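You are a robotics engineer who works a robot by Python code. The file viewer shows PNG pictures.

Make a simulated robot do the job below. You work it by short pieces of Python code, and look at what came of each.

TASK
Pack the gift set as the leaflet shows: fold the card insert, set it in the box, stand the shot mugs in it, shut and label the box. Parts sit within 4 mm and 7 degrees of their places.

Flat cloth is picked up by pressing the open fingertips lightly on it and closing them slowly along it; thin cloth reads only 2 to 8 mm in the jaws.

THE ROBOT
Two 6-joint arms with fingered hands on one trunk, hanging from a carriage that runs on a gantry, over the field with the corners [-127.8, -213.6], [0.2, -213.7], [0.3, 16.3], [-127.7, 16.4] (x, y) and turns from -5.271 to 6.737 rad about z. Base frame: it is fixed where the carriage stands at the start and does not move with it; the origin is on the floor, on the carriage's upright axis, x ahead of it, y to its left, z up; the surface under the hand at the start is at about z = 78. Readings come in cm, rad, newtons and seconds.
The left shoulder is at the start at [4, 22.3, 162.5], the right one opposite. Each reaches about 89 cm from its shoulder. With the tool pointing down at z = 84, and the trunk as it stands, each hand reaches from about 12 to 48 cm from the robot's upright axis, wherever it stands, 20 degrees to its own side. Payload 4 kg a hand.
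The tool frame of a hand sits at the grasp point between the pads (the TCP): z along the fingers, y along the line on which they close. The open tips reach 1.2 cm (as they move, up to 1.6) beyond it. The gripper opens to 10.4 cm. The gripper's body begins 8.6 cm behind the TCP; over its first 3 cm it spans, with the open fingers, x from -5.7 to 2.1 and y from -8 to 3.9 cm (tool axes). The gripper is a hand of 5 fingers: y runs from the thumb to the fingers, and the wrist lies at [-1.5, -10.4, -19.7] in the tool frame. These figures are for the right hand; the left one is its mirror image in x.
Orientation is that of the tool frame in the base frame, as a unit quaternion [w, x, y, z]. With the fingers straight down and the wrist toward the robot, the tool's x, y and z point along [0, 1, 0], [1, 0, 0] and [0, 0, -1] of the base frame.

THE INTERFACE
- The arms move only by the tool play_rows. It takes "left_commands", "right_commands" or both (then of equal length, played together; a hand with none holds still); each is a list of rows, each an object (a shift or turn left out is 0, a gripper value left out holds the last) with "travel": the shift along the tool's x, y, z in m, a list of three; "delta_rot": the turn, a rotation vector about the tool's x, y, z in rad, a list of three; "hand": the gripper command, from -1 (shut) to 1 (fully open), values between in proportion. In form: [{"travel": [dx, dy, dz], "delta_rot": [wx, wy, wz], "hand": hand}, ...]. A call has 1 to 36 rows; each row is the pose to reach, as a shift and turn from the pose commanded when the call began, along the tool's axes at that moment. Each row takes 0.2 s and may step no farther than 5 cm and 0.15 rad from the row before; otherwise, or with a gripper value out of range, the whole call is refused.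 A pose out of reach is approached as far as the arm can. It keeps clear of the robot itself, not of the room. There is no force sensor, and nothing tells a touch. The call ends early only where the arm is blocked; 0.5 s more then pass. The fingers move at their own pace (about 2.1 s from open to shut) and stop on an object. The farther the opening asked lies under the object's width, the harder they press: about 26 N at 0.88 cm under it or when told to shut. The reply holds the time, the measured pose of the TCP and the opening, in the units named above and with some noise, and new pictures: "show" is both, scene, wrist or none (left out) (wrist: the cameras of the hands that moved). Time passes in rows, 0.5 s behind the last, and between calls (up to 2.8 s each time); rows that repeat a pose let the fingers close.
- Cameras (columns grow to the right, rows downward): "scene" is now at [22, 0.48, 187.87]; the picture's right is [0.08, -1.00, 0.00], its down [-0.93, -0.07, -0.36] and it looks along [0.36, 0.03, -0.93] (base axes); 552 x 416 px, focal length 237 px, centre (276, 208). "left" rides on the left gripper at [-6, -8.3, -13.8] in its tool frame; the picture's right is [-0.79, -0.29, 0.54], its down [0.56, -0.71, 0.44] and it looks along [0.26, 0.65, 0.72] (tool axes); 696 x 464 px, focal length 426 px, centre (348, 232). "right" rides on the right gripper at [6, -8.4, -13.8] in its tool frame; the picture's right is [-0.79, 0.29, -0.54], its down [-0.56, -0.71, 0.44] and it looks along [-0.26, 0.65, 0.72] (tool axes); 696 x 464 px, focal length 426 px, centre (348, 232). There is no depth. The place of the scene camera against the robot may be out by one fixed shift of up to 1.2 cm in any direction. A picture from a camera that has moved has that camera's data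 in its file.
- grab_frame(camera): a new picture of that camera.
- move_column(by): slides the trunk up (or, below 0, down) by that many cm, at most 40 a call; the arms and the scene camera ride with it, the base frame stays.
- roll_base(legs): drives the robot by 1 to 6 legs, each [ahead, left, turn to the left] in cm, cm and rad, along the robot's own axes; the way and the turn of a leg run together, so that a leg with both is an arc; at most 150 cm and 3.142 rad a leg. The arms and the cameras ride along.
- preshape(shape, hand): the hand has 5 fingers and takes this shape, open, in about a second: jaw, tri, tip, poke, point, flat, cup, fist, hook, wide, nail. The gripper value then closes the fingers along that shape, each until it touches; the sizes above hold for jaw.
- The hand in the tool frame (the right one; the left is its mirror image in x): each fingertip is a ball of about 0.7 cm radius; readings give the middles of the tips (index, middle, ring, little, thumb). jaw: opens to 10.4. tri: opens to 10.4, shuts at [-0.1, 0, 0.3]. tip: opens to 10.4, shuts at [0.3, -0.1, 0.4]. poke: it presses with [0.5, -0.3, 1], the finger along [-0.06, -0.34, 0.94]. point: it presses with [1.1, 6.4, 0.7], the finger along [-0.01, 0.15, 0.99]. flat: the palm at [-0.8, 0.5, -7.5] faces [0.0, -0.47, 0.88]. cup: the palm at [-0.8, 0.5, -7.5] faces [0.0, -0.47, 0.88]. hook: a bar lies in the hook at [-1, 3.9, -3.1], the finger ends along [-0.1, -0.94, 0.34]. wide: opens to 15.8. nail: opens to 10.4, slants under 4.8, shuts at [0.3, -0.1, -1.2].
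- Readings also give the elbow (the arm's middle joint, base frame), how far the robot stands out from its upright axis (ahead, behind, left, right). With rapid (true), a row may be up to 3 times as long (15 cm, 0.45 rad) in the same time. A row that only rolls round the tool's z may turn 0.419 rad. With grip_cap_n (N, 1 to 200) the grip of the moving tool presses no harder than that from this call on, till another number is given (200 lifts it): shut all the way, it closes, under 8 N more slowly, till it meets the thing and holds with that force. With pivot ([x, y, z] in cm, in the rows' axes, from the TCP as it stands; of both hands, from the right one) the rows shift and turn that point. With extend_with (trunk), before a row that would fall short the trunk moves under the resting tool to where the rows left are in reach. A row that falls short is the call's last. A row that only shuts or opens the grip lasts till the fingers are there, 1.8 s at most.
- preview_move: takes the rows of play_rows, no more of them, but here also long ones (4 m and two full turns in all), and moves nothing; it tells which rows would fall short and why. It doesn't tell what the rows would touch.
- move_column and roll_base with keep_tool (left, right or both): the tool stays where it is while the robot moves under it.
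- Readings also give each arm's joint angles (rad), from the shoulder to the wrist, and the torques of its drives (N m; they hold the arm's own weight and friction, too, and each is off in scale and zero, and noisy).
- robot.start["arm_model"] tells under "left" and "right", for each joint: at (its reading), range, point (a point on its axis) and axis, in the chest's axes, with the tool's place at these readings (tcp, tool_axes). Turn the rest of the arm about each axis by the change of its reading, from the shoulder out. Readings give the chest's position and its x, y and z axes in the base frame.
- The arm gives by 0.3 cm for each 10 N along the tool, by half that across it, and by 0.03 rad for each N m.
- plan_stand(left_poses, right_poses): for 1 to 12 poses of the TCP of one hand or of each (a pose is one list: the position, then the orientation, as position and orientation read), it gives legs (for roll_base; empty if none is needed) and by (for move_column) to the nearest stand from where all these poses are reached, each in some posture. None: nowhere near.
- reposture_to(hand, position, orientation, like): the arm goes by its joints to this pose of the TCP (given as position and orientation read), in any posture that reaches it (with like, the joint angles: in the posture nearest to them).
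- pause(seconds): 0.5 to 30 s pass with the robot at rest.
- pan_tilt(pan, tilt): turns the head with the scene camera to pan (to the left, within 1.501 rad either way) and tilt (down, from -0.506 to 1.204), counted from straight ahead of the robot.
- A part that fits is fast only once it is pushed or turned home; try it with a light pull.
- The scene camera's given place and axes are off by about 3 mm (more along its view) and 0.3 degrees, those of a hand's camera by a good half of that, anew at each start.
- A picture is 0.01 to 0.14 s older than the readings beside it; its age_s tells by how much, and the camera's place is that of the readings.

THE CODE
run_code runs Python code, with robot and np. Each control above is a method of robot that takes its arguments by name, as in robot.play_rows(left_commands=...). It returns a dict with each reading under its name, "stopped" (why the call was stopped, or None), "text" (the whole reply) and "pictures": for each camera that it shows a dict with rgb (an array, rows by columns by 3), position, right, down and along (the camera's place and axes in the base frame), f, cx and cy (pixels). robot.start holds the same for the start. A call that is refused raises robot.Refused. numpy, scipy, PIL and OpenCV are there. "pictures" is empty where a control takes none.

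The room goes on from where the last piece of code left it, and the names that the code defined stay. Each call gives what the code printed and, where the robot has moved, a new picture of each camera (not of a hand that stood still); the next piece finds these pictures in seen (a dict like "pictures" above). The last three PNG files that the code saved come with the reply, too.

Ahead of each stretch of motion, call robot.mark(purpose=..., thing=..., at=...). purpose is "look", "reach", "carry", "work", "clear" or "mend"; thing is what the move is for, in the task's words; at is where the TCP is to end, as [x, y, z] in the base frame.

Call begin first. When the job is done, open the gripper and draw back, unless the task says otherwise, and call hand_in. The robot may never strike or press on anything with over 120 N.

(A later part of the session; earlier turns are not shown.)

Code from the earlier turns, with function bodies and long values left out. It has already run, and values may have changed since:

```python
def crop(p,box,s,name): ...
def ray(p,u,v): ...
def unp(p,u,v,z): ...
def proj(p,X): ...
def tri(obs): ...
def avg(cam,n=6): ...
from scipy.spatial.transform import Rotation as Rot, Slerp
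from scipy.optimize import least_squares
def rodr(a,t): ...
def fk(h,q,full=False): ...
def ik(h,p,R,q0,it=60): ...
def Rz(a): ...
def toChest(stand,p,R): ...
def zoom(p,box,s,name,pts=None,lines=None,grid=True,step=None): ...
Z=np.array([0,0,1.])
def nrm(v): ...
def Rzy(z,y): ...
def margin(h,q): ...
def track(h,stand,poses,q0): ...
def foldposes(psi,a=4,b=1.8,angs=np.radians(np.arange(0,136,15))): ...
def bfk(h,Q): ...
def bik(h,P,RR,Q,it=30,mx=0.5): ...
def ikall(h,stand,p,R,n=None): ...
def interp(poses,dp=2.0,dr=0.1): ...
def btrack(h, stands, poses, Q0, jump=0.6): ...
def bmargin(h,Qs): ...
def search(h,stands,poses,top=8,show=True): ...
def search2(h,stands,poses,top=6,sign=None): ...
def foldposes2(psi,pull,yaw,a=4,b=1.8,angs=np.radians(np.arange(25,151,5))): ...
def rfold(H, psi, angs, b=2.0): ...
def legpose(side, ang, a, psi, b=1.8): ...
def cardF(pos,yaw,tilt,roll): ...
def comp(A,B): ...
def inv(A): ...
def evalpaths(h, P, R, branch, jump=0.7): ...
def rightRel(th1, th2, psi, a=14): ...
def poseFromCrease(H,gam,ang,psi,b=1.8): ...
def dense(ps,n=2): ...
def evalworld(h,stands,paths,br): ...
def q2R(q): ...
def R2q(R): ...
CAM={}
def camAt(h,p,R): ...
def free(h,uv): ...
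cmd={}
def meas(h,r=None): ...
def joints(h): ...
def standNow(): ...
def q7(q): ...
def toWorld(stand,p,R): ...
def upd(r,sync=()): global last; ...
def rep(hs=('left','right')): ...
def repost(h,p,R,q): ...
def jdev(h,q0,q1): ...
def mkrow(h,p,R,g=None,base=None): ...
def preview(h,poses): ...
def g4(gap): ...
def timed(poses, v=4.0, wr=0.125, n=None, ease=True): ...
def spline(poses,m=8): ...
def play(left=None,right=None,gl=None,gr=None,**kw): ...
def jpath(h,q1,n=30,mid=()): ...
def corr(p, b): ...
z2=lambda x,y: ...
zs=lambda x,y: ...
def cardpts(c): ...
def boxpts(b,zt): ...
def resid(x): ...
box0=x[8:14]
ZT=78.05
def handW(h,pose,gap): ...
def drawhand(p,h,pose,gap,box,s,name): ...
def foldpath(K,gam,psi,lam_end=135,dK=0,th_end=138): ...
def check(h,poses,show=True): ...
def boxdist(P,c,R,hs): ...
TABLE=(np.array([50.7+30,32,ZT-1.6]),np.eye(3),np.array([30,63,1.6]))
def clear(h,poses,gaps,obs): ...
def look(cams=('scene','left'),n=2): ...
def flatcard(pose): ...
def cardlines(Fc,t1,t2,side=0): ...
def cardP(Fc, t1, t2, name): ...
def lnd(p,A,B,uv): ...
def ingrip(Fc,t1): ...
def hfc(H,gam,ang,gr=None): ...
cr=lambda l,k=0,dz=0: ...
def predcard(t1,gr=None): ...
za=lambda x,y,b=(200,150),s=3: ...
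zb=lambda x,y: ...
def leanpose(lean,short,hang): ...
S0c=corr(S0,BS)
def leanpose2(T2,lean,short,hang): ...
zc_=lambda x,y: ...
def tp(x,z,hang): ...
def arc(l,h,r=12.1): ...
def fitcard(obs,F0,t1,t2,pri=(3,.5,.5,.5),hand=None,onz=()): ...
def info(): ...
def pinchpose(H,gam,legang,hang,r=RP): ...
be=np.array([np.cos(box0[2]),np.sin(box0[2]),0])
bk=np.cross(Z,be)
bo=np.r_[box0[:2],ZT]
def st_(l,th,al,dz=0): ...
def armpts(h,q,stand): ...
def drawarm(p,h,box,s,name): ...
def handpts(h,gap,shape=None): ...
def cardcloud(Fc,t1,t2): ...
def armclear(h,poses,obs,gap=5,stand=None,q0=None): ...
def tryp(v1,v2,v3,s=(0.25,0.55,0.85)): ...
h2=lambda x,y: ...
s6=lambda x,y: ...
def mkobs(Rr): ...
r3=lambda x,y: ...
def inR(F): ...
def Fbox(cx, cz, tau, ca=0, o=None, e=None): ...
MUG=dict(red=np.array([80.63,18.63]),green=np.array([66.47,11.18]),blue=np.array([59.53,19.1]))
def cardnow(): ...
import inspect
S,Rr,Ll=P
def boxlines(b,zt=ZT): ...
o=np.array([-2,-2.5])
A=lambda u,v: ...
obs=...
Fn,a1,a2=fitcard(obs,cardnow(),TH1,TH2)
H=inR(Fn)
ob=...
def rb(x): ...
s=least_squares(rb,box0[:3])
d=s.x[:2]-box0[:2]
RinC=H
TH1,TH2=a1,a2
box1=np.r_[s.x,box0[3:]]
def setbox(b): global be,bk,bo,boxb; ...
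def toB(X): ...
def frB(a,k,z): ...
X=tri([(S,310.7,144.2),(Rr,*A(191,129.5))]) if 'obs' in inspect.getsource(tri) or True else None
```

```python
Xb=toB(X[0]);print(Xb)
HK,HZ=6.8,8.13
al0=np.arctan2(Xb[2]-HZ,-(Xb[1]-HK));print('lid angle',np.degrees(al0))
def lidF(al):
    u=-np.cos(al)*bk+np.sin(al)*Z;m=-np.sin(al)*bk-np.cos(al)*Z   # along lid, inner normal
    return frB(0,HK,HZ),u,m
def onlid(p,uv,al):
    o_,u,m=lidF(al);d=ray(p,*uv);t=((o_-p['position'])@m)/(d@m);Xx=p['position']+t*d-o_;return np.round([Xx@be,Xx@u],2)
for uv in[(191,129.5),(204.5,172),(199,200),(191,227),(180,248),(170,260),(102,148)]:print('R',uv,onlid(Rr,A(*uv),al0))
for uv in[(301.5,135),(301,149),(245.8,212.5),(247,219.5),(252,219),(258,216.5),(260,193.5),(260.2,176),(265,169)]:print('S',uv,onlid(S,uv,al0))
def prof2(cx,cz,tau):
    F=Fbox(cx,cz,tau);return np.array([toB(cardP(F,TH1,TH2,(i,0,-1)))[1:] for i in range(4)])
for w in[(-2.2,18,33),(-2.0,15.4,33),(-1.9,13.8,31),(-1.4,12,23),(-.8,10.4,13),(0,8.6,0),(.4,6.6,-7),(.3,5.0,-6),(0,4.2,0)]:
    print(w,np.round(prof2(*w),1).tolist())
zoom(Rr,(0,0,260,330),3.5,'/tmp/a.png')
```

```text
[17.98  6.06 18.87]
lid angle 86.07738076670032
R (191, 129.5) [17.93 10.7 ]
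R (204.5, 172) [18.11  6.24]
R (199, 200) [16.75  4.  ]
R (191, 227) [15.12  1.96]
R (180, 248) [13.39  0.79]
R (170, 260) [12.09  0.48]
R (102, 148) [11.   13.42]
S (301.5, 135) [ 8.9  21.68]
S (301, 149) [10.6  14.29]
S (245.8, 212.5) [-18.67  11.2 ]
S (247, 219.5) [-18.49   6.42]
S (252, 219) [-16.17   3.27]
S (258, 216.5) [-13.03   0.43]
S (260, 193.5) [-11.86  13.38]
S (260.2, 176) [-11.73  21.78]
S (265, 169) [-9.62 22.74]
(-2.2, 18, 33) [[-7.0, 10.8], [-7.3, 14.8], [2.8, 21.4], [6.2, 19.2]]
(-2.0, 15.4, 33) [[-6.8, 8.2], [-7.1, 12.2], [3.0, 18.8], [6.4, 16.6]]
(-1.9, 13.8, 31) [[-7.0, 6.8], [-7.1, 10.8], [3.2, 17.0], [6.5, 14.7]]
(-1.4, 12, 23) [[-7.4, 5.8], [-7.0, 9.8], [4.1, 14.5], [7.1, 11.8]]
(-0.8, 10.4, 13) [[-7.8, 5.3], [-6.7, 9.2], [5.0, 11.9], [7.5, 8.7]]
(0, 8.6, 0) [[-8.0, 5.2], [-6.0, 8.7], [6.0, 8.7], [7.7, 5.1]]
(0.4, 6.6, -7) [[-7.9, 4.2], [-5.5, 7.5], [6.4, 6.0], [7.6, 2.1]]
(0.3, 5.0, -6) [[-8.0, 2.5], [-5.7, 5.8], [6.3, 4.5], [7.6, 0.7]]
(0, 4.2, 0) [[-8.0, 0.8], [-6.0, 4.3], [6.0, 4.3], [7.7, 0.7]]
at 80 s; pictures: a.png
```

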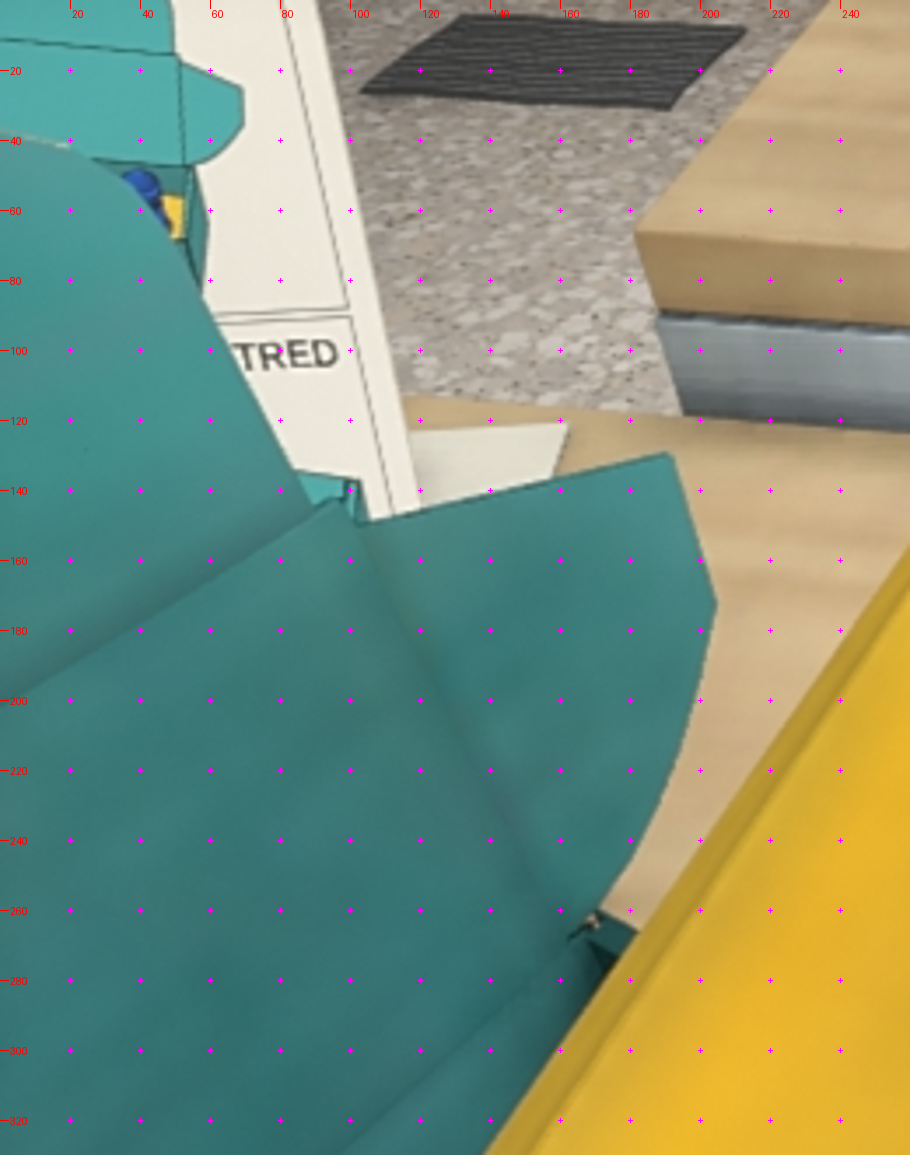

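```python
def lidP(al,a,s_):
    o_,u,m=lidF(al);return o_+a*be+s_*u
def rl(x):
    al,aw,s1,s2,a0,s0=x
    ob=[(Rr,A(191,129.5),aw,s1),(Rr,A(204.5,172),aw,s2),(Rr,A(104,149),a0,s0),(S,(310.7,144.2),aw,s1),(S,(301,149.3),a0,s0),(S,(245.8,212.5),-aw,s1),(S,(247,219.7),-aw,s2),(S,(260,193.5),-a0,s0)]
    return np.concatenate([(proj(p,lidP(al,a,s_))-np.array(uv))/(0.6 if p is S else 1.5) for p,uv,a,s_ in ob])
s=least_squares(rl,[1.55,18,10.7,6.2,11.1,13.3]);print(np.degrees(s.x[0]),s.x[1:],np.round(s.fun,1),np.degrees(np.sqrt(np.linalg.inv(s.jac.T@s.jac)[0,0])))
zoom(S0c,(200,60,400,260),5,'/tmp/a.png',lines=[[lidP(s.x[0],a,t) for a,t in((-11.1,0),(-18,6.2),(-18,10.7),(-11.1,13.3),(-11.1,20.5),(11.1,20.5),(11.1,13.3),(18,10.7),(18,6.2),(11.1,0))]])
print(S0c['position'],proj(S0c,bo))
```

```text
87.91321909609037 [18.29 10.4   5.99 11.38 12.96] [ 0.7 -0.3  0.3  0.2  0.9 -0.3 -1.   0.1 -0.6  1.1  0.1 -0.2 -0.  -0.6 -0.2 -1.6] 0.48878960444358394
[ 21.74   0.85 187.49] [215.7  198.89]
at 80 s; pictures: a.png
```

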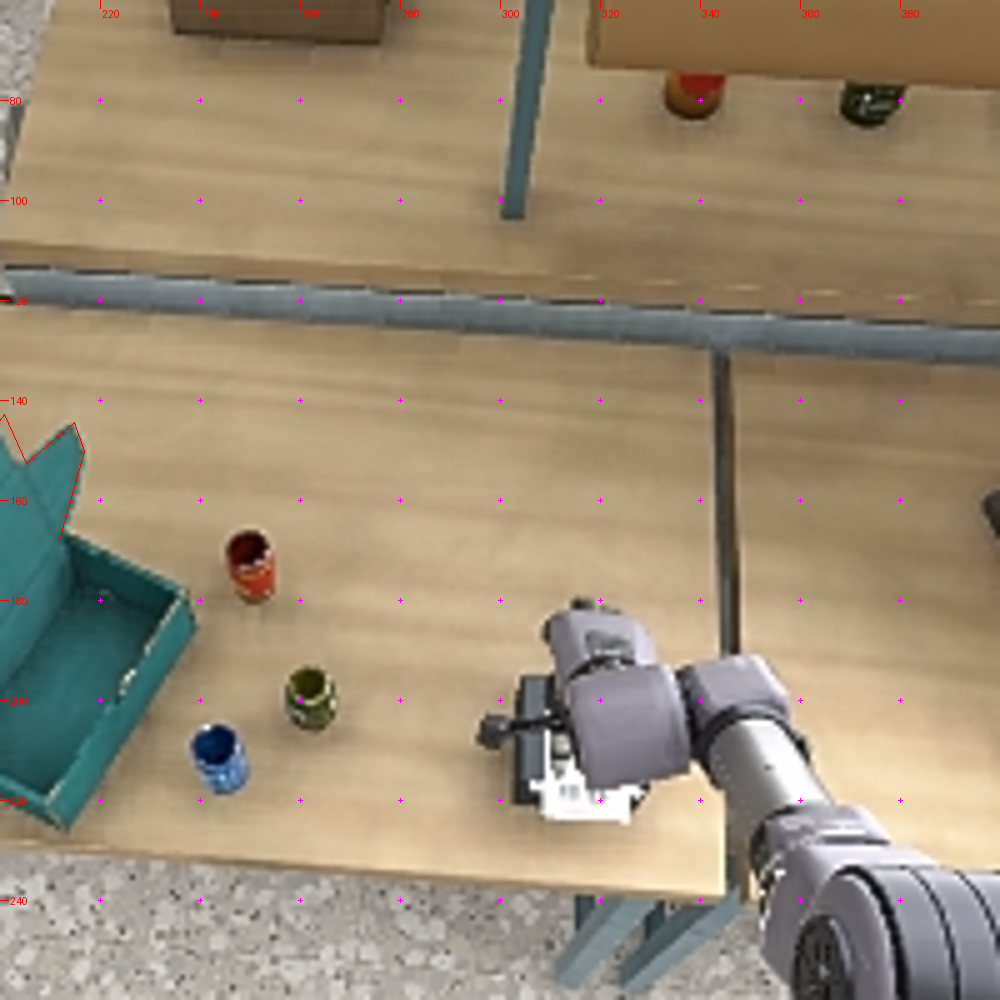

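```python
AL=s.x[0]
def obsBox(al=None):
    al=AL if al is None else al
    Rb=np.column_stack([be,bk,Z]);o_,u,m=lidF(al)
    O={'front':(frB(0,-6.8,4.06),Rb,np.array([12.35,.15,4.06])),'back':(frB(0,6.8,4.06),Rb,np.array([12.35,.15,4.06])),
       'near':(frB(-11.85,0,4.06),Rb,np.array([.5,6.93,4.06])),'far':(frB(11.85,0,4.06),Rb,np.array([.5,6.93,4.06])),
       'lid':(o_+10.5*u,np.column_stack([be,u,np.cross(be,u)]),np.array([11.3,10.5,.15])),
       'wings':(o_+7.5*u,np.column_stack([be,u,np.cross(be,u)]),np.array([18.3,4.5,.15])),'table':TABLE}
    return O
def obsMugs(names=('red','green','blue')):return {n:(np.r_[MUG[n],ZT+3.8],np.eye(3),np.array([2.4,2.4,3.8])) for n in names}
def clr(h,poses,O,gap,q0=None,stand=None):
    out={n:armclear(h,poses,[o],gap,stand,q0) for n,o in O.items()}
    print({n:(round(float(v.min()),1),int(v.argmin())) for n,v in out.items()});return out
hp=lambda cx,cz,tau,ca=0:comp(Fbox(cx,cz,tau,ca),RinC)
print(toB(cardnow()[0]))
W1=[cmd['right'],hp(-6,21.5,31),hp(-2.8,19.3,38),hp(-1.95,16.9,38)]
W2=[hp(-1.95,16.9,38),hp(-1.75,15.4,38),hp(-1.6,13.4,31),hp(-1.1,11.8,22),hp(-.55,10.2,11),hp(.15,8.4,0),hp(.45,6.4,-7),hp(.35,4.9,-8),hp(0,4.15,-16)]
for w in[(-6,21.5,31),(-2.8,19.3,38),(-1.95,16.9,38),(-1.75,15.4,38),(-1.6,13.4,31),(-1.1,11.8,22),(-.55,10.2,11),(.15,8.4,0)]:print(w,np.round(prof2(*w),1).tolist())
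pa=timed(W1,2.5)+timed(W2,1.2,.08)
check('right',pa);o_=clr('right',pa,{**obsBox(),**obsMugs()},8.6);print(o_['front'],o_['lid'])
```

```text
[  7.07 -14.27  23.47]
(-6, 21.5, 31) [[-11.1, 14.5], [-11.2, 18.5], [-0.9, 24.7], [2.4, 22.4]]
(-2.8, 19.3, 38) [[-7.0, 11.7], [-7.6, 15.7], [1.9, 23.1], [5.5, 21.3]]
(-1.95, 16.9, 38) [[-6.1, 9.3], [-6.8, 13.3], [2.7, 20.7], [6.3, 18.9]]
(-1.75, 15.4, 38) [[-5.9, 7.8], [-6.6, 11.8], [2.9, 19.2], [6.5, 17.4]]
(-1.6, 13.4, 31) [[-6.7, 6.4], [-6.8, 10.4], [3.5, 16.6], [6.8, 14.3]]
(-1.1, 11.8, 22) [[-7.2, 5.7], [-6.7, 9.7], [4.4, 14.2], [7.4, 11.4]]
(-0.55, 10.2, 11) [[-7.7, 5.3], [-6.5, 9.2], [5.3, 11.5], [7.7, 8.2]]
(0.15, 8.4, 0) [[-7.8, 5.0], [-5.9, 8.5], [6.2, 8.5], [7.9, 4.9]]
right rows 25 fail -1 margin 0.37 maxstep 0.19 qend [ 0.45 -0.03  1.08 -0.66 -1.25  1.36]
{'front': (0.1, 22), 'back': (4.9, 20), 'near': (5.5, 23), 'far': (5.3, 22), 'lid': (-0.2, 24), 'wings': (-0.2, 24), 'table': (2.5, 24), 'red': (11.8, 16), 'green': (11.2, 12), 'blue': (6.3, 12)}
[14.31 13.5  12.61 11.86 11.27 10.42  8.34  6.45  5.6   5.17  4.19  3.38  2.71  2.35  2.04  1.86  1.67  1.45  1.28  1.01  0.61  0.13  0.13  0.18  0.21] [17.01 15.77 14.27 12.77 11.29  9.59  7.69  6.96  6.7   6.65  6.56  6.51  6.42  6.21  6.    5.82  5.64  5.41  4.7   3.25  1.93  1.61  0.97  0.13 -0.23]
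at 80 s; pictures: none, as the robot has not moved
```

```python
W1=[cmd['right'],hp(-6.3,21.5,31,1.5),hp(-3.0,19.3,38),hp(-1.95,16.9,38)]
pa=timed(spline(W1),2.5);check('right',pa)
robot.mark(purpose='carry',thing='card insert',at=pa[-1][0].tolist())
play(right=pa);rep()
S,Rr=look(('scene','right'),3);Fc=cardnow()
zoom(S,(236,125,376,255),9,'/tmp/a.png',lines=cardlines(Fc,TH1,TH2)+boxlines(boxb))
zoom(Rr,(0,0,696,464),1.8,'/tmp/b.png',lines=cardlines(Fc,TH1,TH2,-1)+boxlines(boxb))
```

```text
right rows 9 fail -1 margin 0.41 maxstep 0.21 qend [ 0.02  0.13  1.74 -0.42 -0.72  1.82]
t 82.2 stand [ -0.2   16.31   0.8  131.15]
left [ 20.9   53.82 110.7 ] z [ 0.95 -0.32  0.01] y [-0.13 -0.35  0.93] gap 3.93 q [-0.01  0.46  1.9   2.6  -1.15 -1.98] err [0. 0. 0.] [0.0, 0.0, 0.0]
right [65.72 33.45 94.46] z [ 0.35  0.78 -0.52] y [ 0.91 -0.41  0.01] gap 8.64 q [ 0.02  0.12  1.75 -0.43 -0.73  1.82] err [-0.25  0.16  0.13] [0.0, -0.0, -0.003]
at 82 s; pictures: scene, right, a.png, b.png
```

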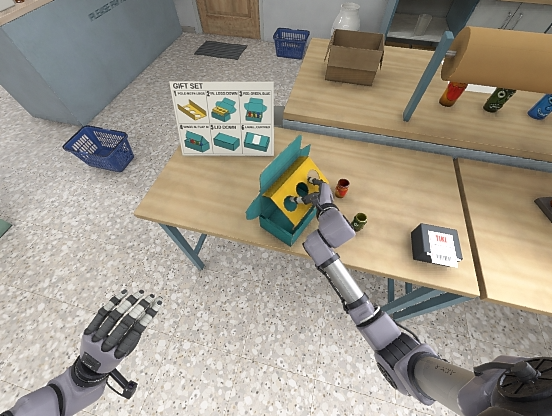

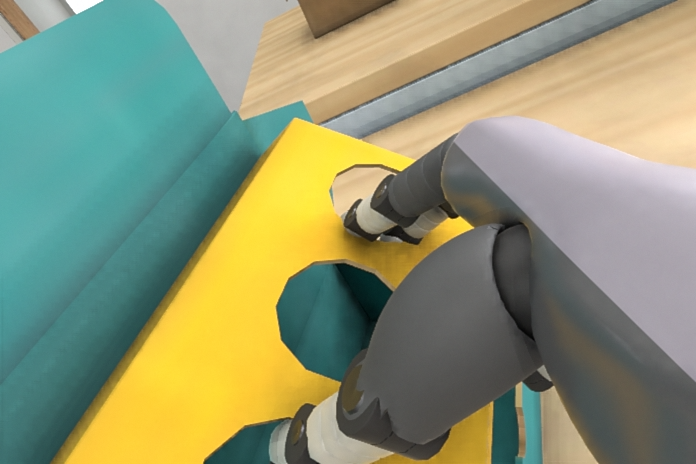

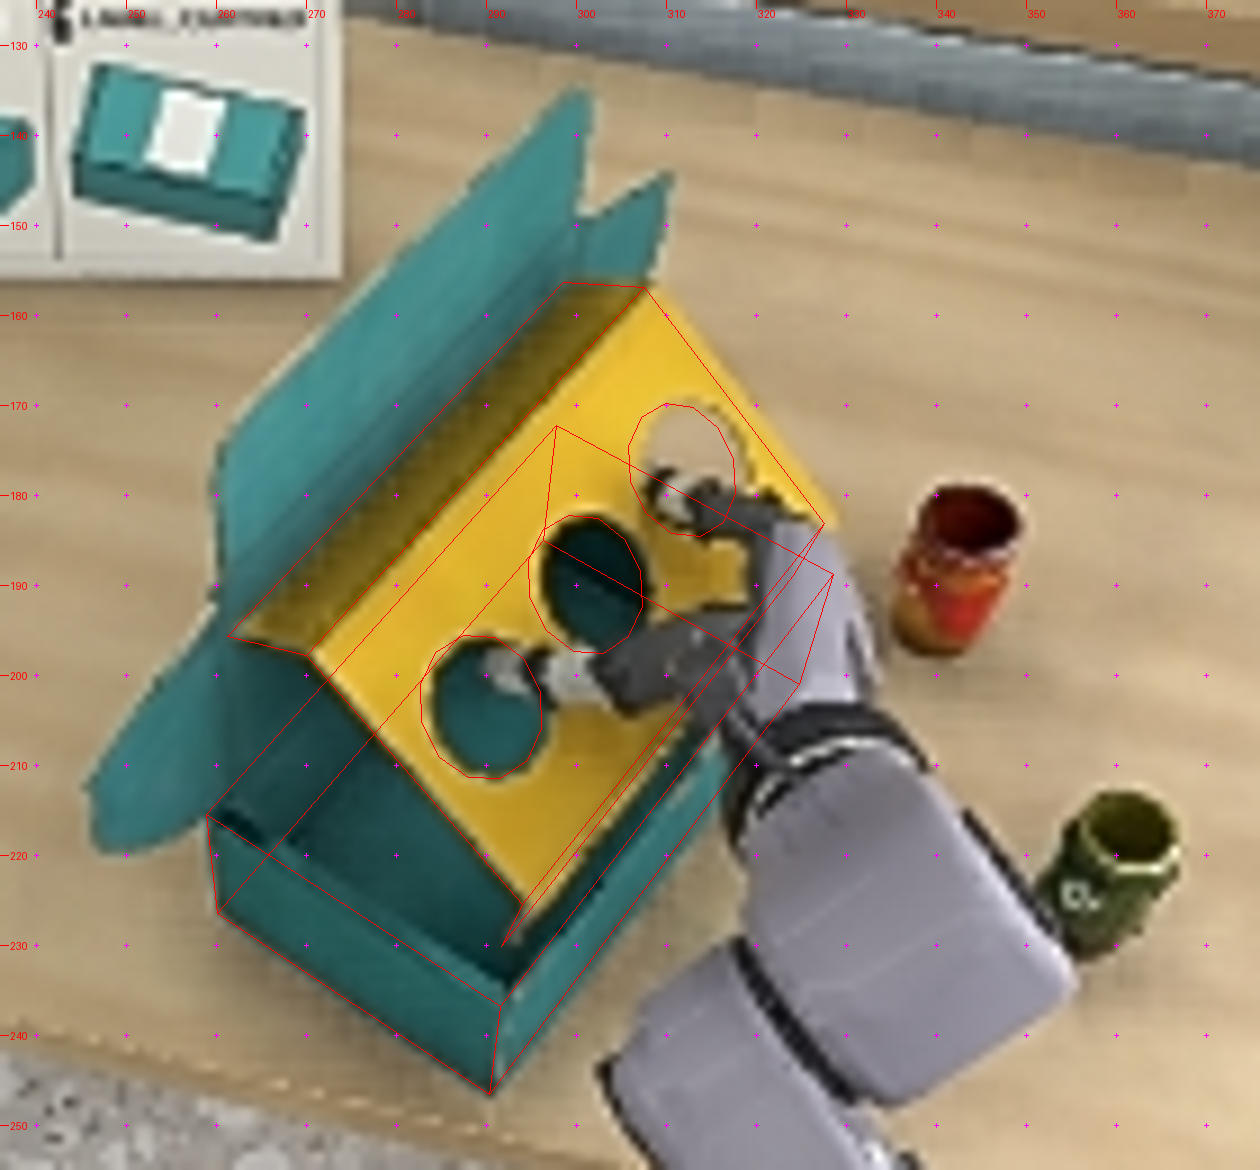

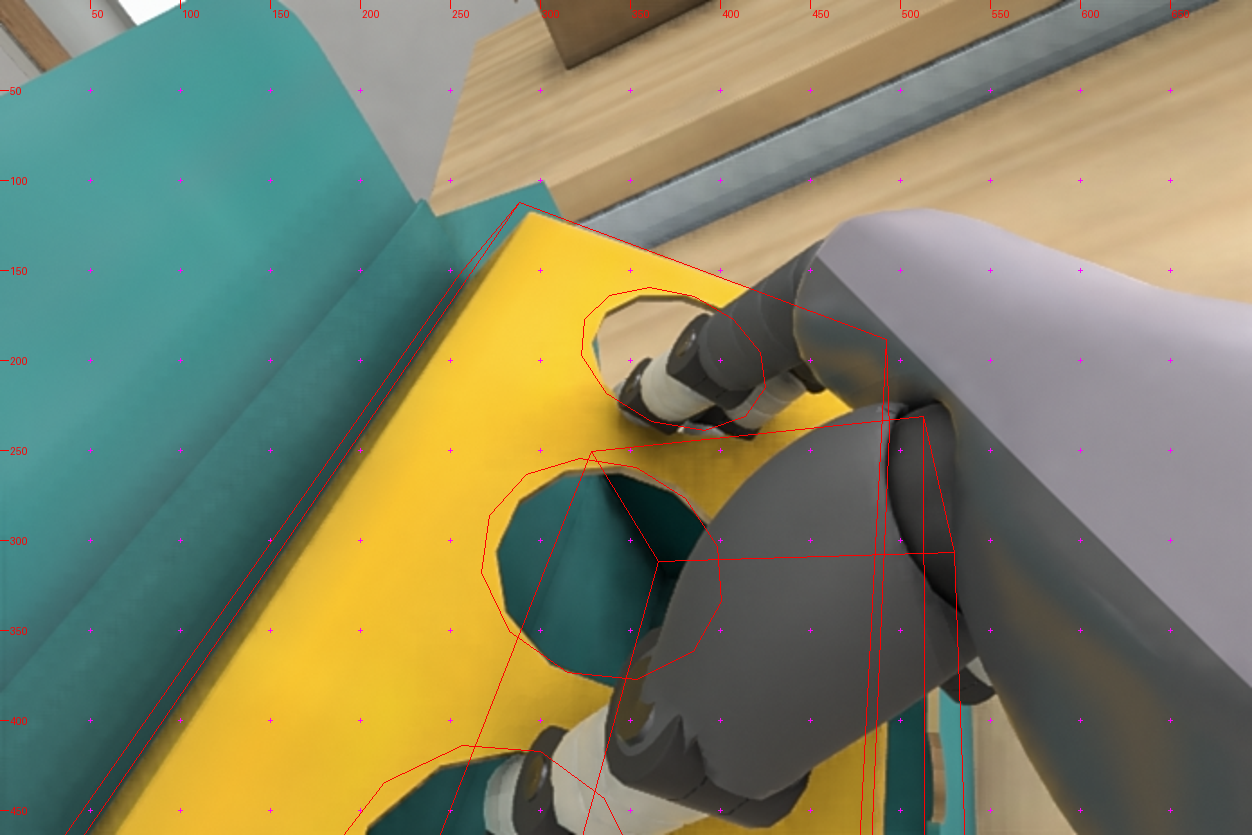

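```python
def handFromCam(h,p):
    c=CAM[h];Rc=np.column_stack([p['right'],p['down'],p['along']]);R=Rc@np.column_stack([c['r'],c['d'],c['a']]).T
    U,_,Vt=np.linalg.svd(R);R=U@Vt;return p['position']-R@c['pos'],R
Hn=handFromCam('right',Rr);print(Hn[0]-cmd['right'][0],Rot.from_matrix(Hn[1]@cmd['right'][1].T).as_rotvec())
Fc=comp(Hn,inv(RinC))
obs=[(Rr,(2,1,-1),A(295.5,117.5)),(Rr,(2,1,-1),(1,1,-1),A(414,160)),(Rr,(1,1,-1),(1,-1,-1),A(492.5,405)),(Rr,(1,1,-1),(1,-1,-1),A(491.5,463))]
for k,pts in((1,[(329.5,190),(337.5,173),(356,163.5),(380,163.5)]),(0,[(288.5,278.5),(314,261.5),(346,259.5),(276,306.5),(281,340),(307,369.5)])):
    obs+=[(Rr,'ring',('h',k,-1),A(*p)) for p in pts]
obs+=[(S,(2,1,-1),(308.2,156.5)),(S,(3,-1,-1),(261.5,195.6)),(S,(2,-1,-1),(270.3,197.7)),(S,(1,-1,-1),(294.6,225.5)),(S,(0,-1,-1),(292,230)),(S,(1,1,-1),(329,183))]
Fn,a1,a2=fitcard(obs,Fc,TH1,TH2,pri=(.5,.05,.1,.1))
for e in(-1,1):print([np.round(toB(cardP(Fn,a1,a2,(i,e,-1))),1).tolist() for i in range(4)])
Hh=comp(inv(Fn),Hn);print(Hh[0],np.degrees(Rot.from_matrix(Hh[1]).as_rotvec()))
zoom(Rr,(440,340,600,464),7,'/tmp/b.png',lines=cardlines(Fn,a1,a2,-1)+boxlines(boxb))
```

```text
[-0.1   0.23 -0.02] [ 0. -0. -0.]
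res [-0.4 -0.2  0.6  0.2 -1.1  0.1  0.3  0.5  0.2 -0.2 -0.1 -0.7 -0.1  0.2  0.2  0.1  1.3 -0.   0.2  0.1  0.4  0.7  0.8  0.1  0.4 -0.1  1.1] angles [66.23 64.15] +- [2.96 3.12]
[[-10.8, -6.0, 9.4], [-10.8, -6.8, 13.3], [-10.8, 2.8, 20.5], [-10.7, 6.4, 18.6]]
[[10.4, -6.2, 9.5], [10.4, -7.1, 13.4], [10.4, 2.6, 20.5], [10.5, 6.1, 18.7]]
[0.03 0.01 0.74] [-1.35 22.38  1.02]
at 82 s; pictures: b.png
```

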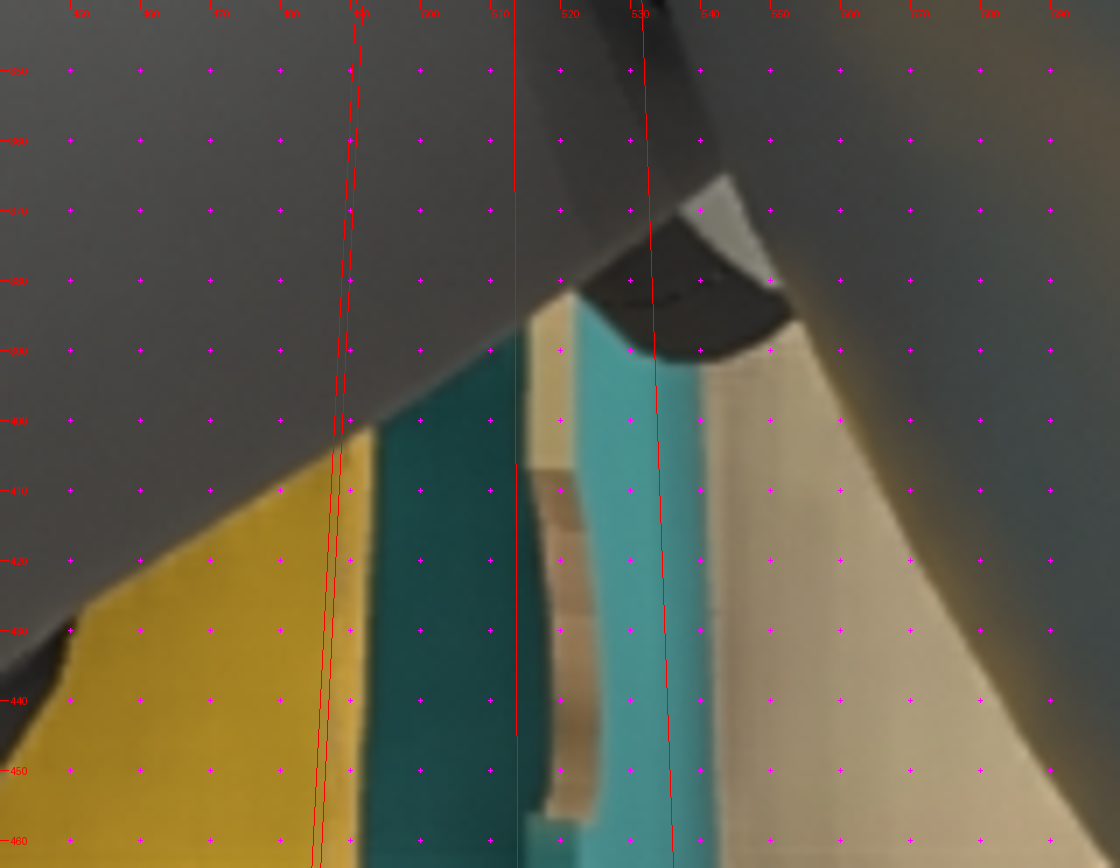

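```python
for uv in[(515.3,407),(522.3,407),(515.3,456.3),(523,457.3)]:print(toB(unp(Rr,*A(*uv),ZT+8.13)))
print('card centre',toB(Fn[0]))
for uv in[(301.5,101),(242,120),(235,111)]:print(onlid(Rr,A(*uv),AL))
for i in range(4):
    r=robot.grab_frame(camera='right');print(np.round(np.array(r['right_position'] if 'right_position' in r else 0),2) if 0 else '',np.round(handFromCam('right',{k:np.array(v) if k!='rgb' else v for k,v in r['pictures']['right'].items() if k in('position','right','down','along')})[0]-cmd['right'][0],2))
```

```text
[ 0.76 -6.92  8.13]
[ 0.78 -7.22  8.13]
[-1.44 -6.91  8.13]
[-1.45 -7.22  8.13]
card centre [-0.2  -2.07 16.83]
[18.22 10.26]
[11.04 12.9 ]
[10.91 13.58]
 [-0.1   0.23 -0.02]
 [-0.1   0.23 -0.02]
 [-0.1   0.23 -0.02]
 [-0.1   0.23 -0.02]
at 82 s; pictures: none, as the robot has not moved
```

```python
RinC=Hh
hp=lambda cx,cz,tau,ca=0:comp(Fbox(cx-0.25,cz,tau,ca),RinC)
W2=[cmd['right'],hp(-1.8,15.4,37.5,.05),hp(-1.6,13.4,31,.05),hp(-1.05,11.8,22),hp(-.5,10.2,11),hp(.15,8.4,0),hp(.35,6.6,-5)]
pa=timed(spline(W2),1.2,.08);check('right',pa)
robot.mark(purpose='carry',thing='card insert',at=pa[-1][0].tolist())
play(right=pa);rep()
S,Rr=look(('scene','right'),3);Hn=handFromCam('right',Rr);Fc=comp(Hn,inv(RinC));print(toB(Fc[0]))
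zoom(S,(236,125,376,255),9,'/tmp/a.png',lines=cardlines(Fc,1.43,1.43)+boxlines(boxb))
zoom(Rr,(0,0,696,464),1.8,'/tmp/b.png',lines=cardlines(Fc,1.43,1.43,-1)+boxlines(boxb))
```

```text
right rows 13 fail -1 margin 0.40 maxstep 0.08 qend [ 0.35 -0.    1.29 -0.57 -1.16  1.4 ]
t 85.3 stand [ -0.19  16.31   0.8  131.15]
left [ 20.91  53.83 110.7 ] z [ 0.95 -0.32  0.02] y [-0.13 -0.35  0.93] gap 3.93 q [-0.01  0.46  1.9   2.6  -1.15 -1.98] err [0.01 0.01 0.  ] [-0.002, -0.002, -0.0]
right [66.55 35.14 83.91] z [ 0.13  0.27 -0.95] y [ 0.92 -0.39  0.02] gap 8.62 q [ 0.35 -0.01  1.29 -0.56 -1.17  1.4 ] err [-0.13  0.15 -0.  ] [0.004, 0.002, 0.004]
[0.07 0.34 6.61]
at 85 s; pictures: scene, right, a.png, b.png
```

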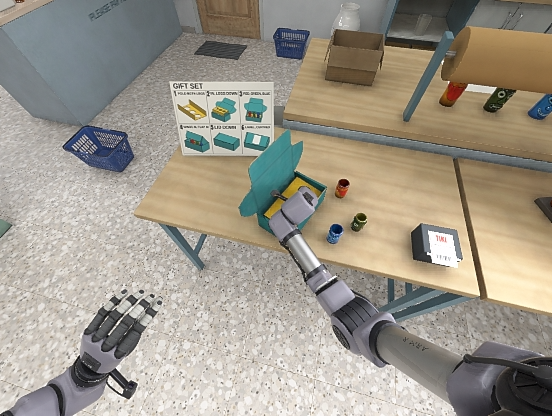

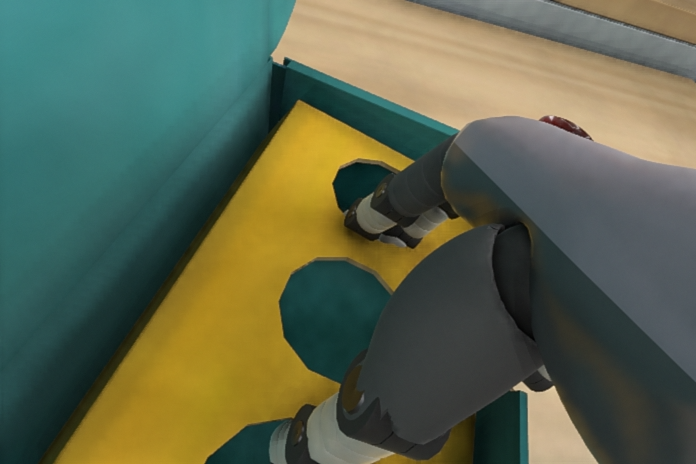

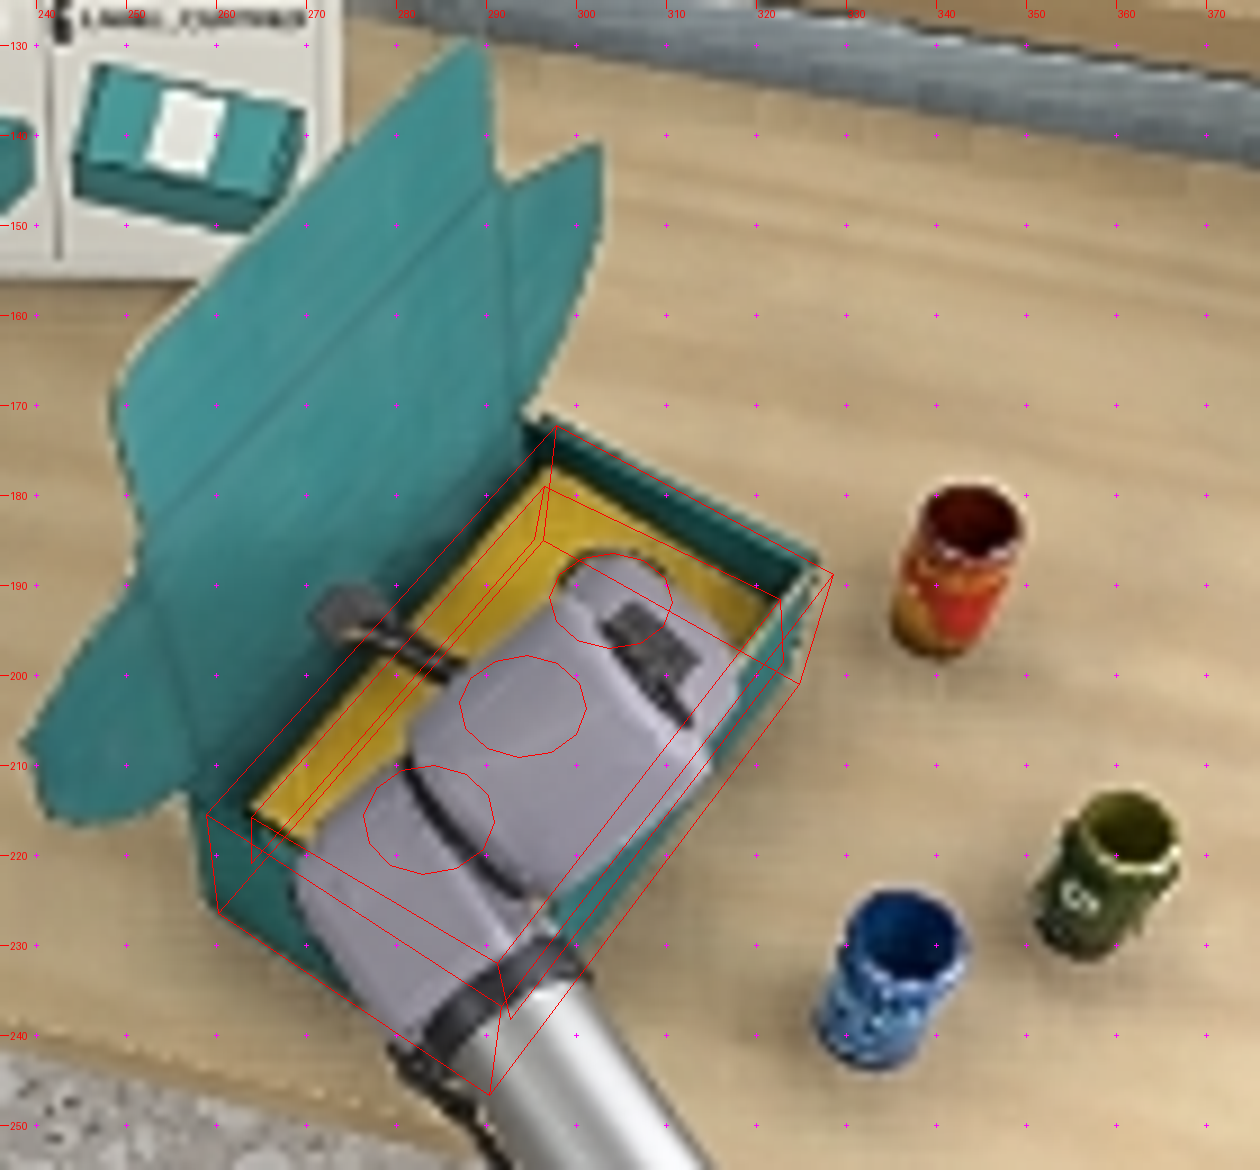

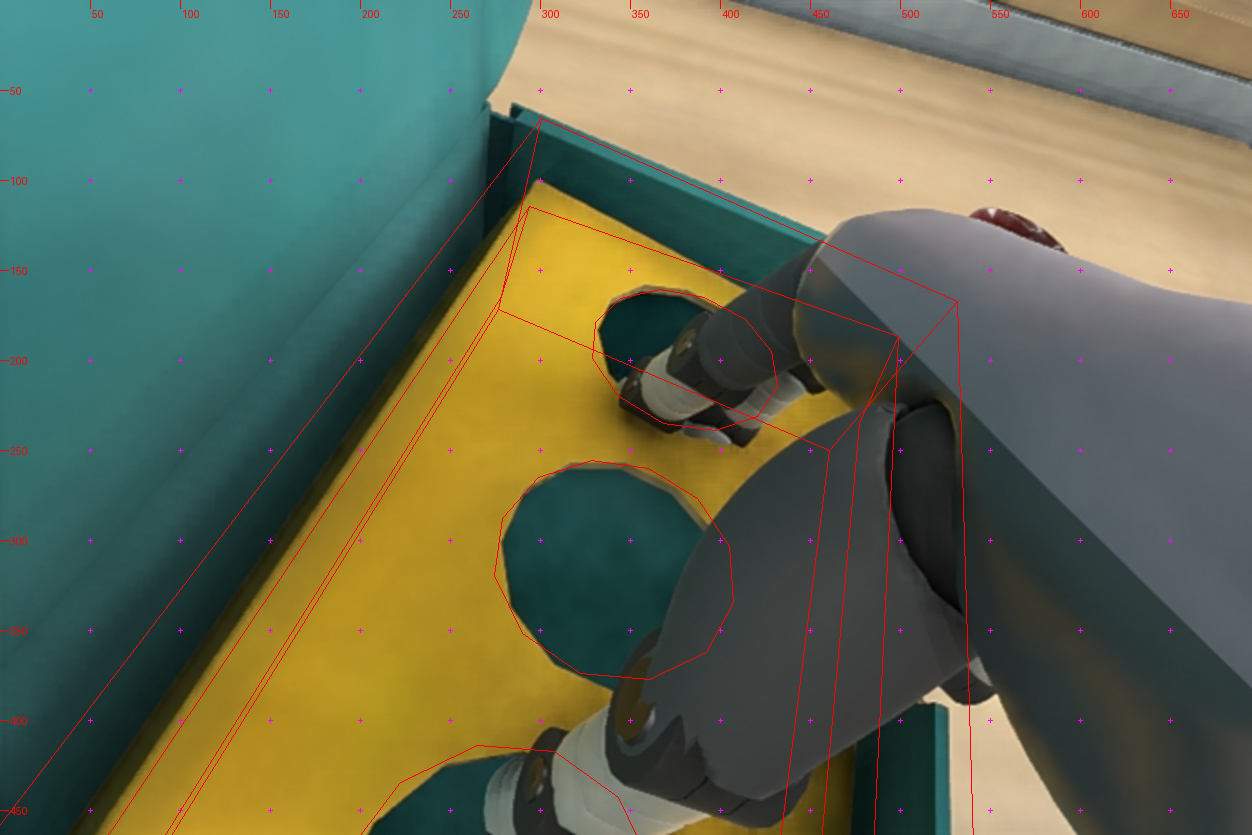

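```python
zoom(Rr,(240,40,480,220),5.5,'/tmp/a.png')
zoom(Rr,(0,230,560,464),2.4,'/tmp/b.png')
zoom(S,(245,160,340,255),13,'/tmp/c.png')
```

```text
at 85 s; pictures: a.png, b.png, c.png
```

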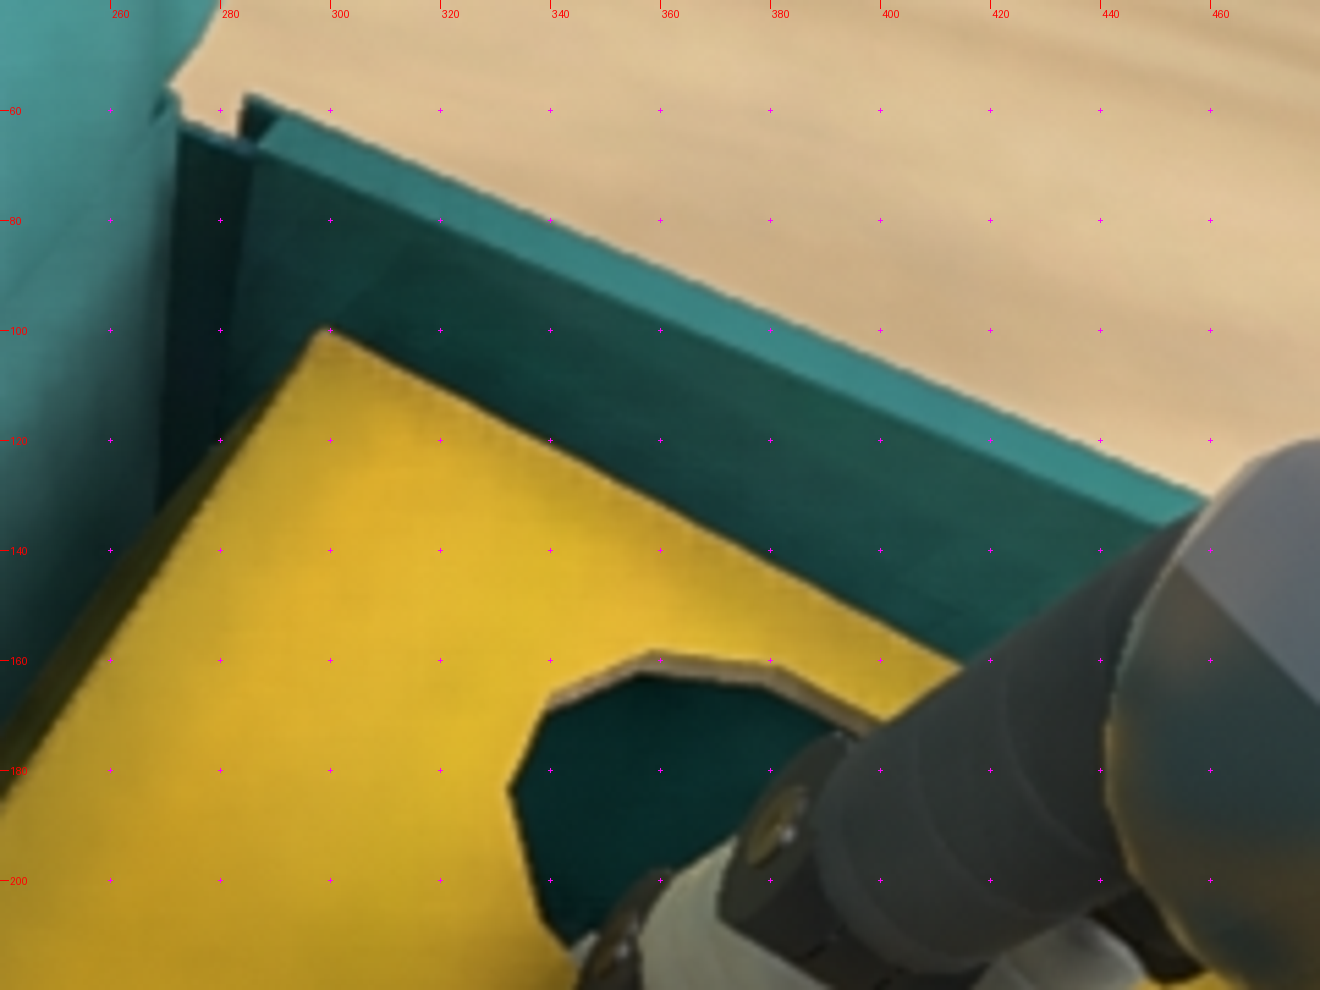

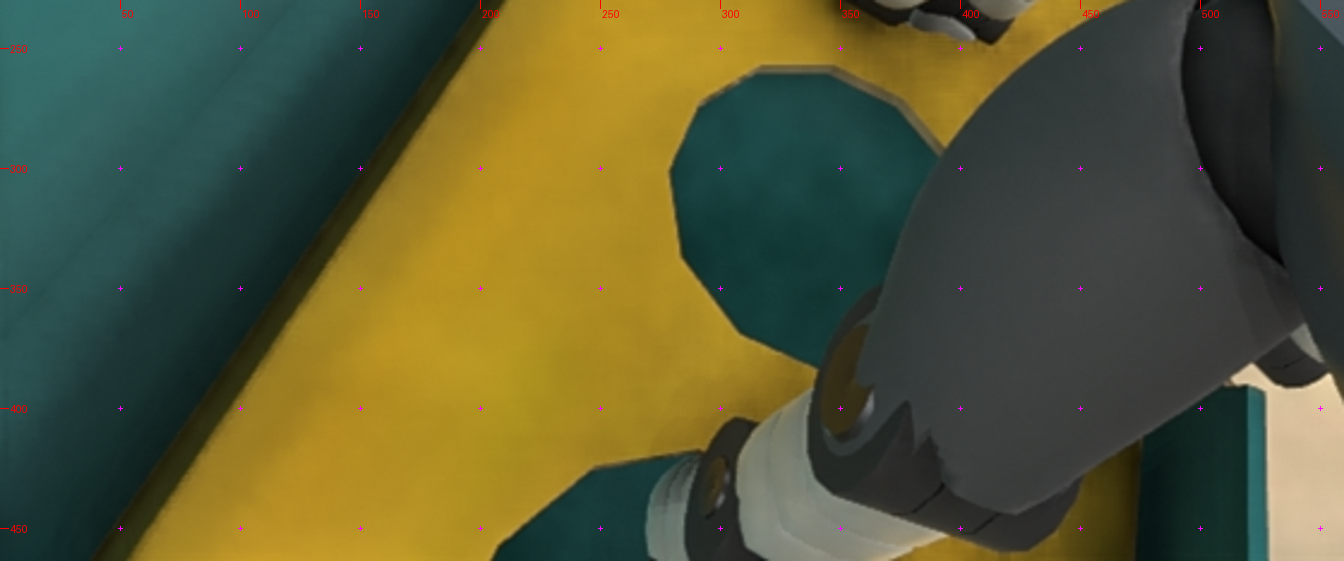

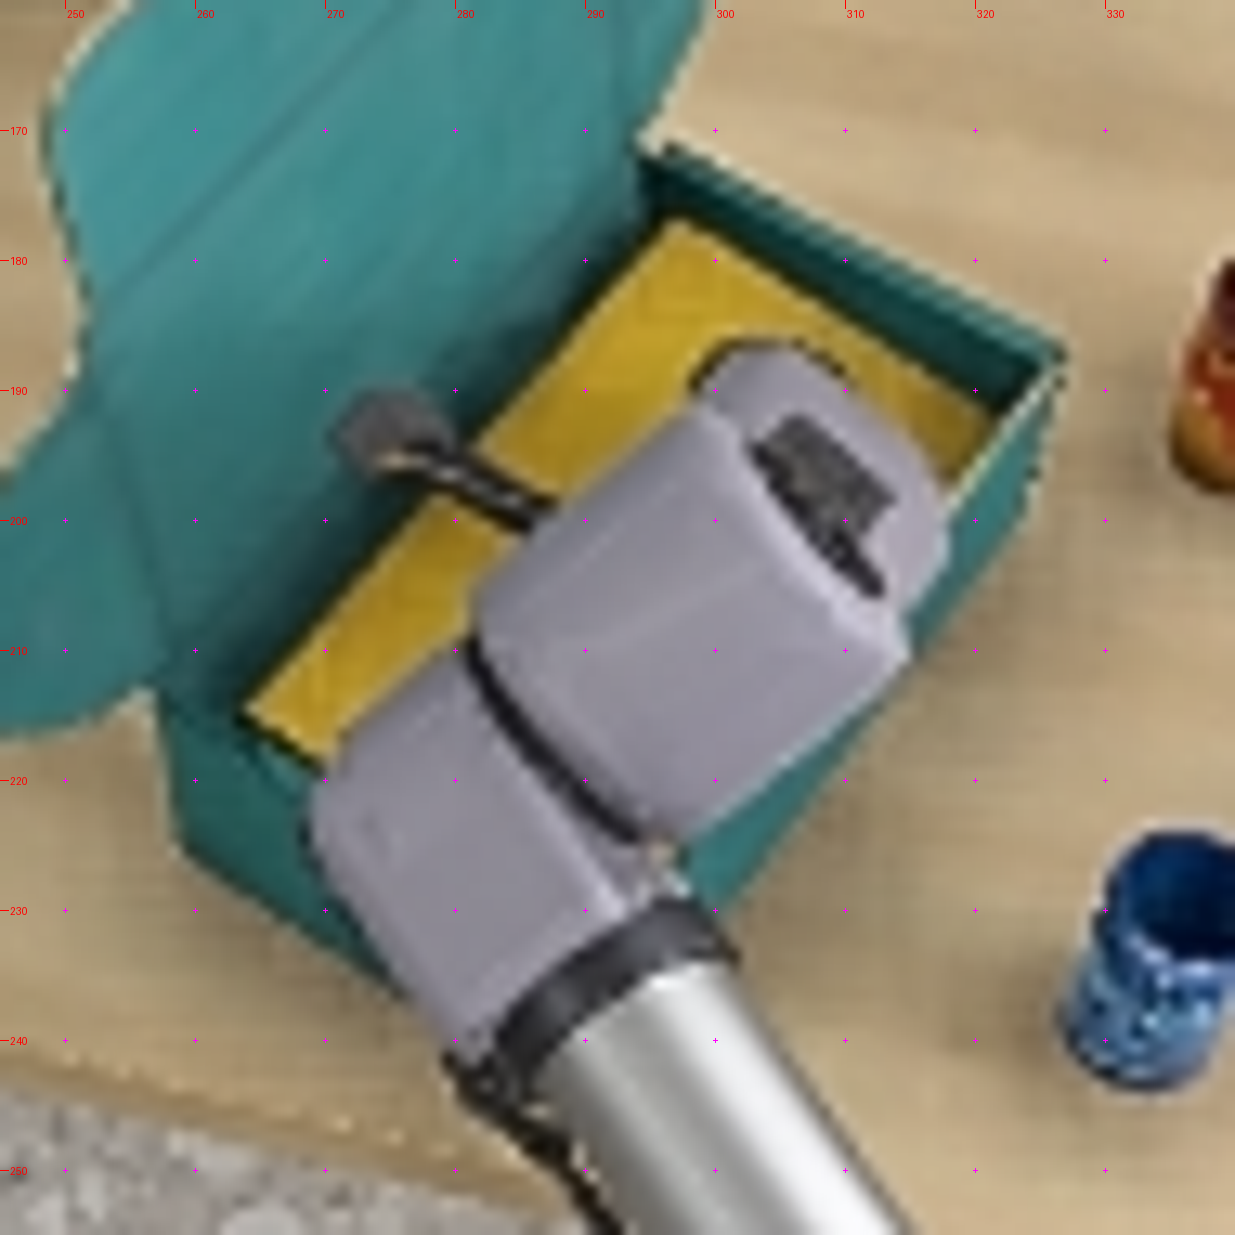

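```python
obs=[(Rr,(2,1,-1),A(298.5,99.3)),(Rr,(2,1,-1),(1,1,-1),A(415,161)),(Rr,(1,1,-1),(1,-1,-1),A(475,415)),(Rr,(1,1,-1),(1,-1,-1),A(473,463)),(Rr,(2,1,-1),(2,-1,-1),A(211,230)),(Rr,(2,1,-1),(2,-1,-1),A(55,463))]
for k,pts in((1,[(332,183.5),(340,166.5),(358.5,158),(381,160.7)]),(0,[(290.5,273.5),(317,257),(349,257),(375,271.5),(278.5,301),(283.5,337),(308,368.5)]),(-1,[(247,424),(205,459)])):
    obs+=[(Rr,'ring',('h',k,-1),A(*p)) for p in pts]
obs+=[(S,(2,1,-1),(297,176.5)),(S,(2,-1,-1),(263.5,214.7))]
Fn,a1,a2=fitcard(obs,Fc,1.43,1.43,pri=(.5,.15,.1,.1))
for e in(-1,1):print([np.round(toB(cardP(Fn,a1,a2,(i,e,-1))),2).tolist() for i in range(4)])
Hh=comp(inv(Fn),Hn);print(toB(Fn[0]),Hh[0],np.degrees(Rot.from_matrix(Hh[1]).as_rotvec()))
for n,uv in[('far outer',(284.5,57)),('far outer',(460,130.5)),('far inner',(286.5,67)),('far inner',(451,135.5)),('front in',(519,392)),('front in',(520.5,463)),('front out',(527,393)),('front out',(528,463)),('back wall top end',(272.5,62))]:print(n,toB(unp(Rr,*A(*uv),ZT+8.13)))
for n,uv,z in[('FRt',(327,187.3),8.13),('BRt',(296.5,171),8.13),('BLt',(256.6,213.3),8.13),('BLb',(258.5,225.3),0),('near b',(275,236.3),0),('front b',(301,230.3),0),('FRb',(324,199.5),0)]:print(n,toB(unp(S,*uv,ZT+z)))
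```

```text
res [-0.2 -0.   0.1  0.6 -0.7 -0.2 -0.1  0.1  0.1  0.2 -0.1  0.2  0.2  0.4 -0.5  0.1  0.1 -0.  -0.3  0.2 -0.8  0.5  0.7  0.1] angles [81.98 81.63] +- [5.73 5.72]
[[-10.31, -5.97, 1.7], [-10.4, -5.77, 5.75], [-10.53, 6.21, 6.94], [-10.46, 7.23, 3.01]]
[[10.88, -5.79, 2.15], [10.79, -5.59, 6.2], [10.66, 6.4, 7.39], [10.74, 7.42, 3.47]]
[0.13 0.32 6.46] [-0.07 -0.07  0.57] [-0.26 11.91  1.55]
far outer [12.69  8.12  8.13]
far outer [13.01 -2.36  8.13]
far inner [11.86  7.68  8.13]
far inner [12.17 -1.9   8.13]
front in [-0.99 -6.09  8.13]
front in [-3.3  -6.16  8.13]
front out [-0.91 -6.4   8.13]
front out [-3.21 -6.42  8.13]
back wall top end [11.76  8.44  8.13]
FRt [12.65 -6.08  8.13]
BRt [12.6   7.74  8.13]
BLt [-12.12   8.17   8.13]
BLb [-12.33   7.79   0.  ]
near b [-12.33  -0.     0.  ]
front b [-4.54 -6.4   0.  ]
FRb [12.81 -6.27  0.  ]
at 85 s; pictures: none, as the robot has not moved
```

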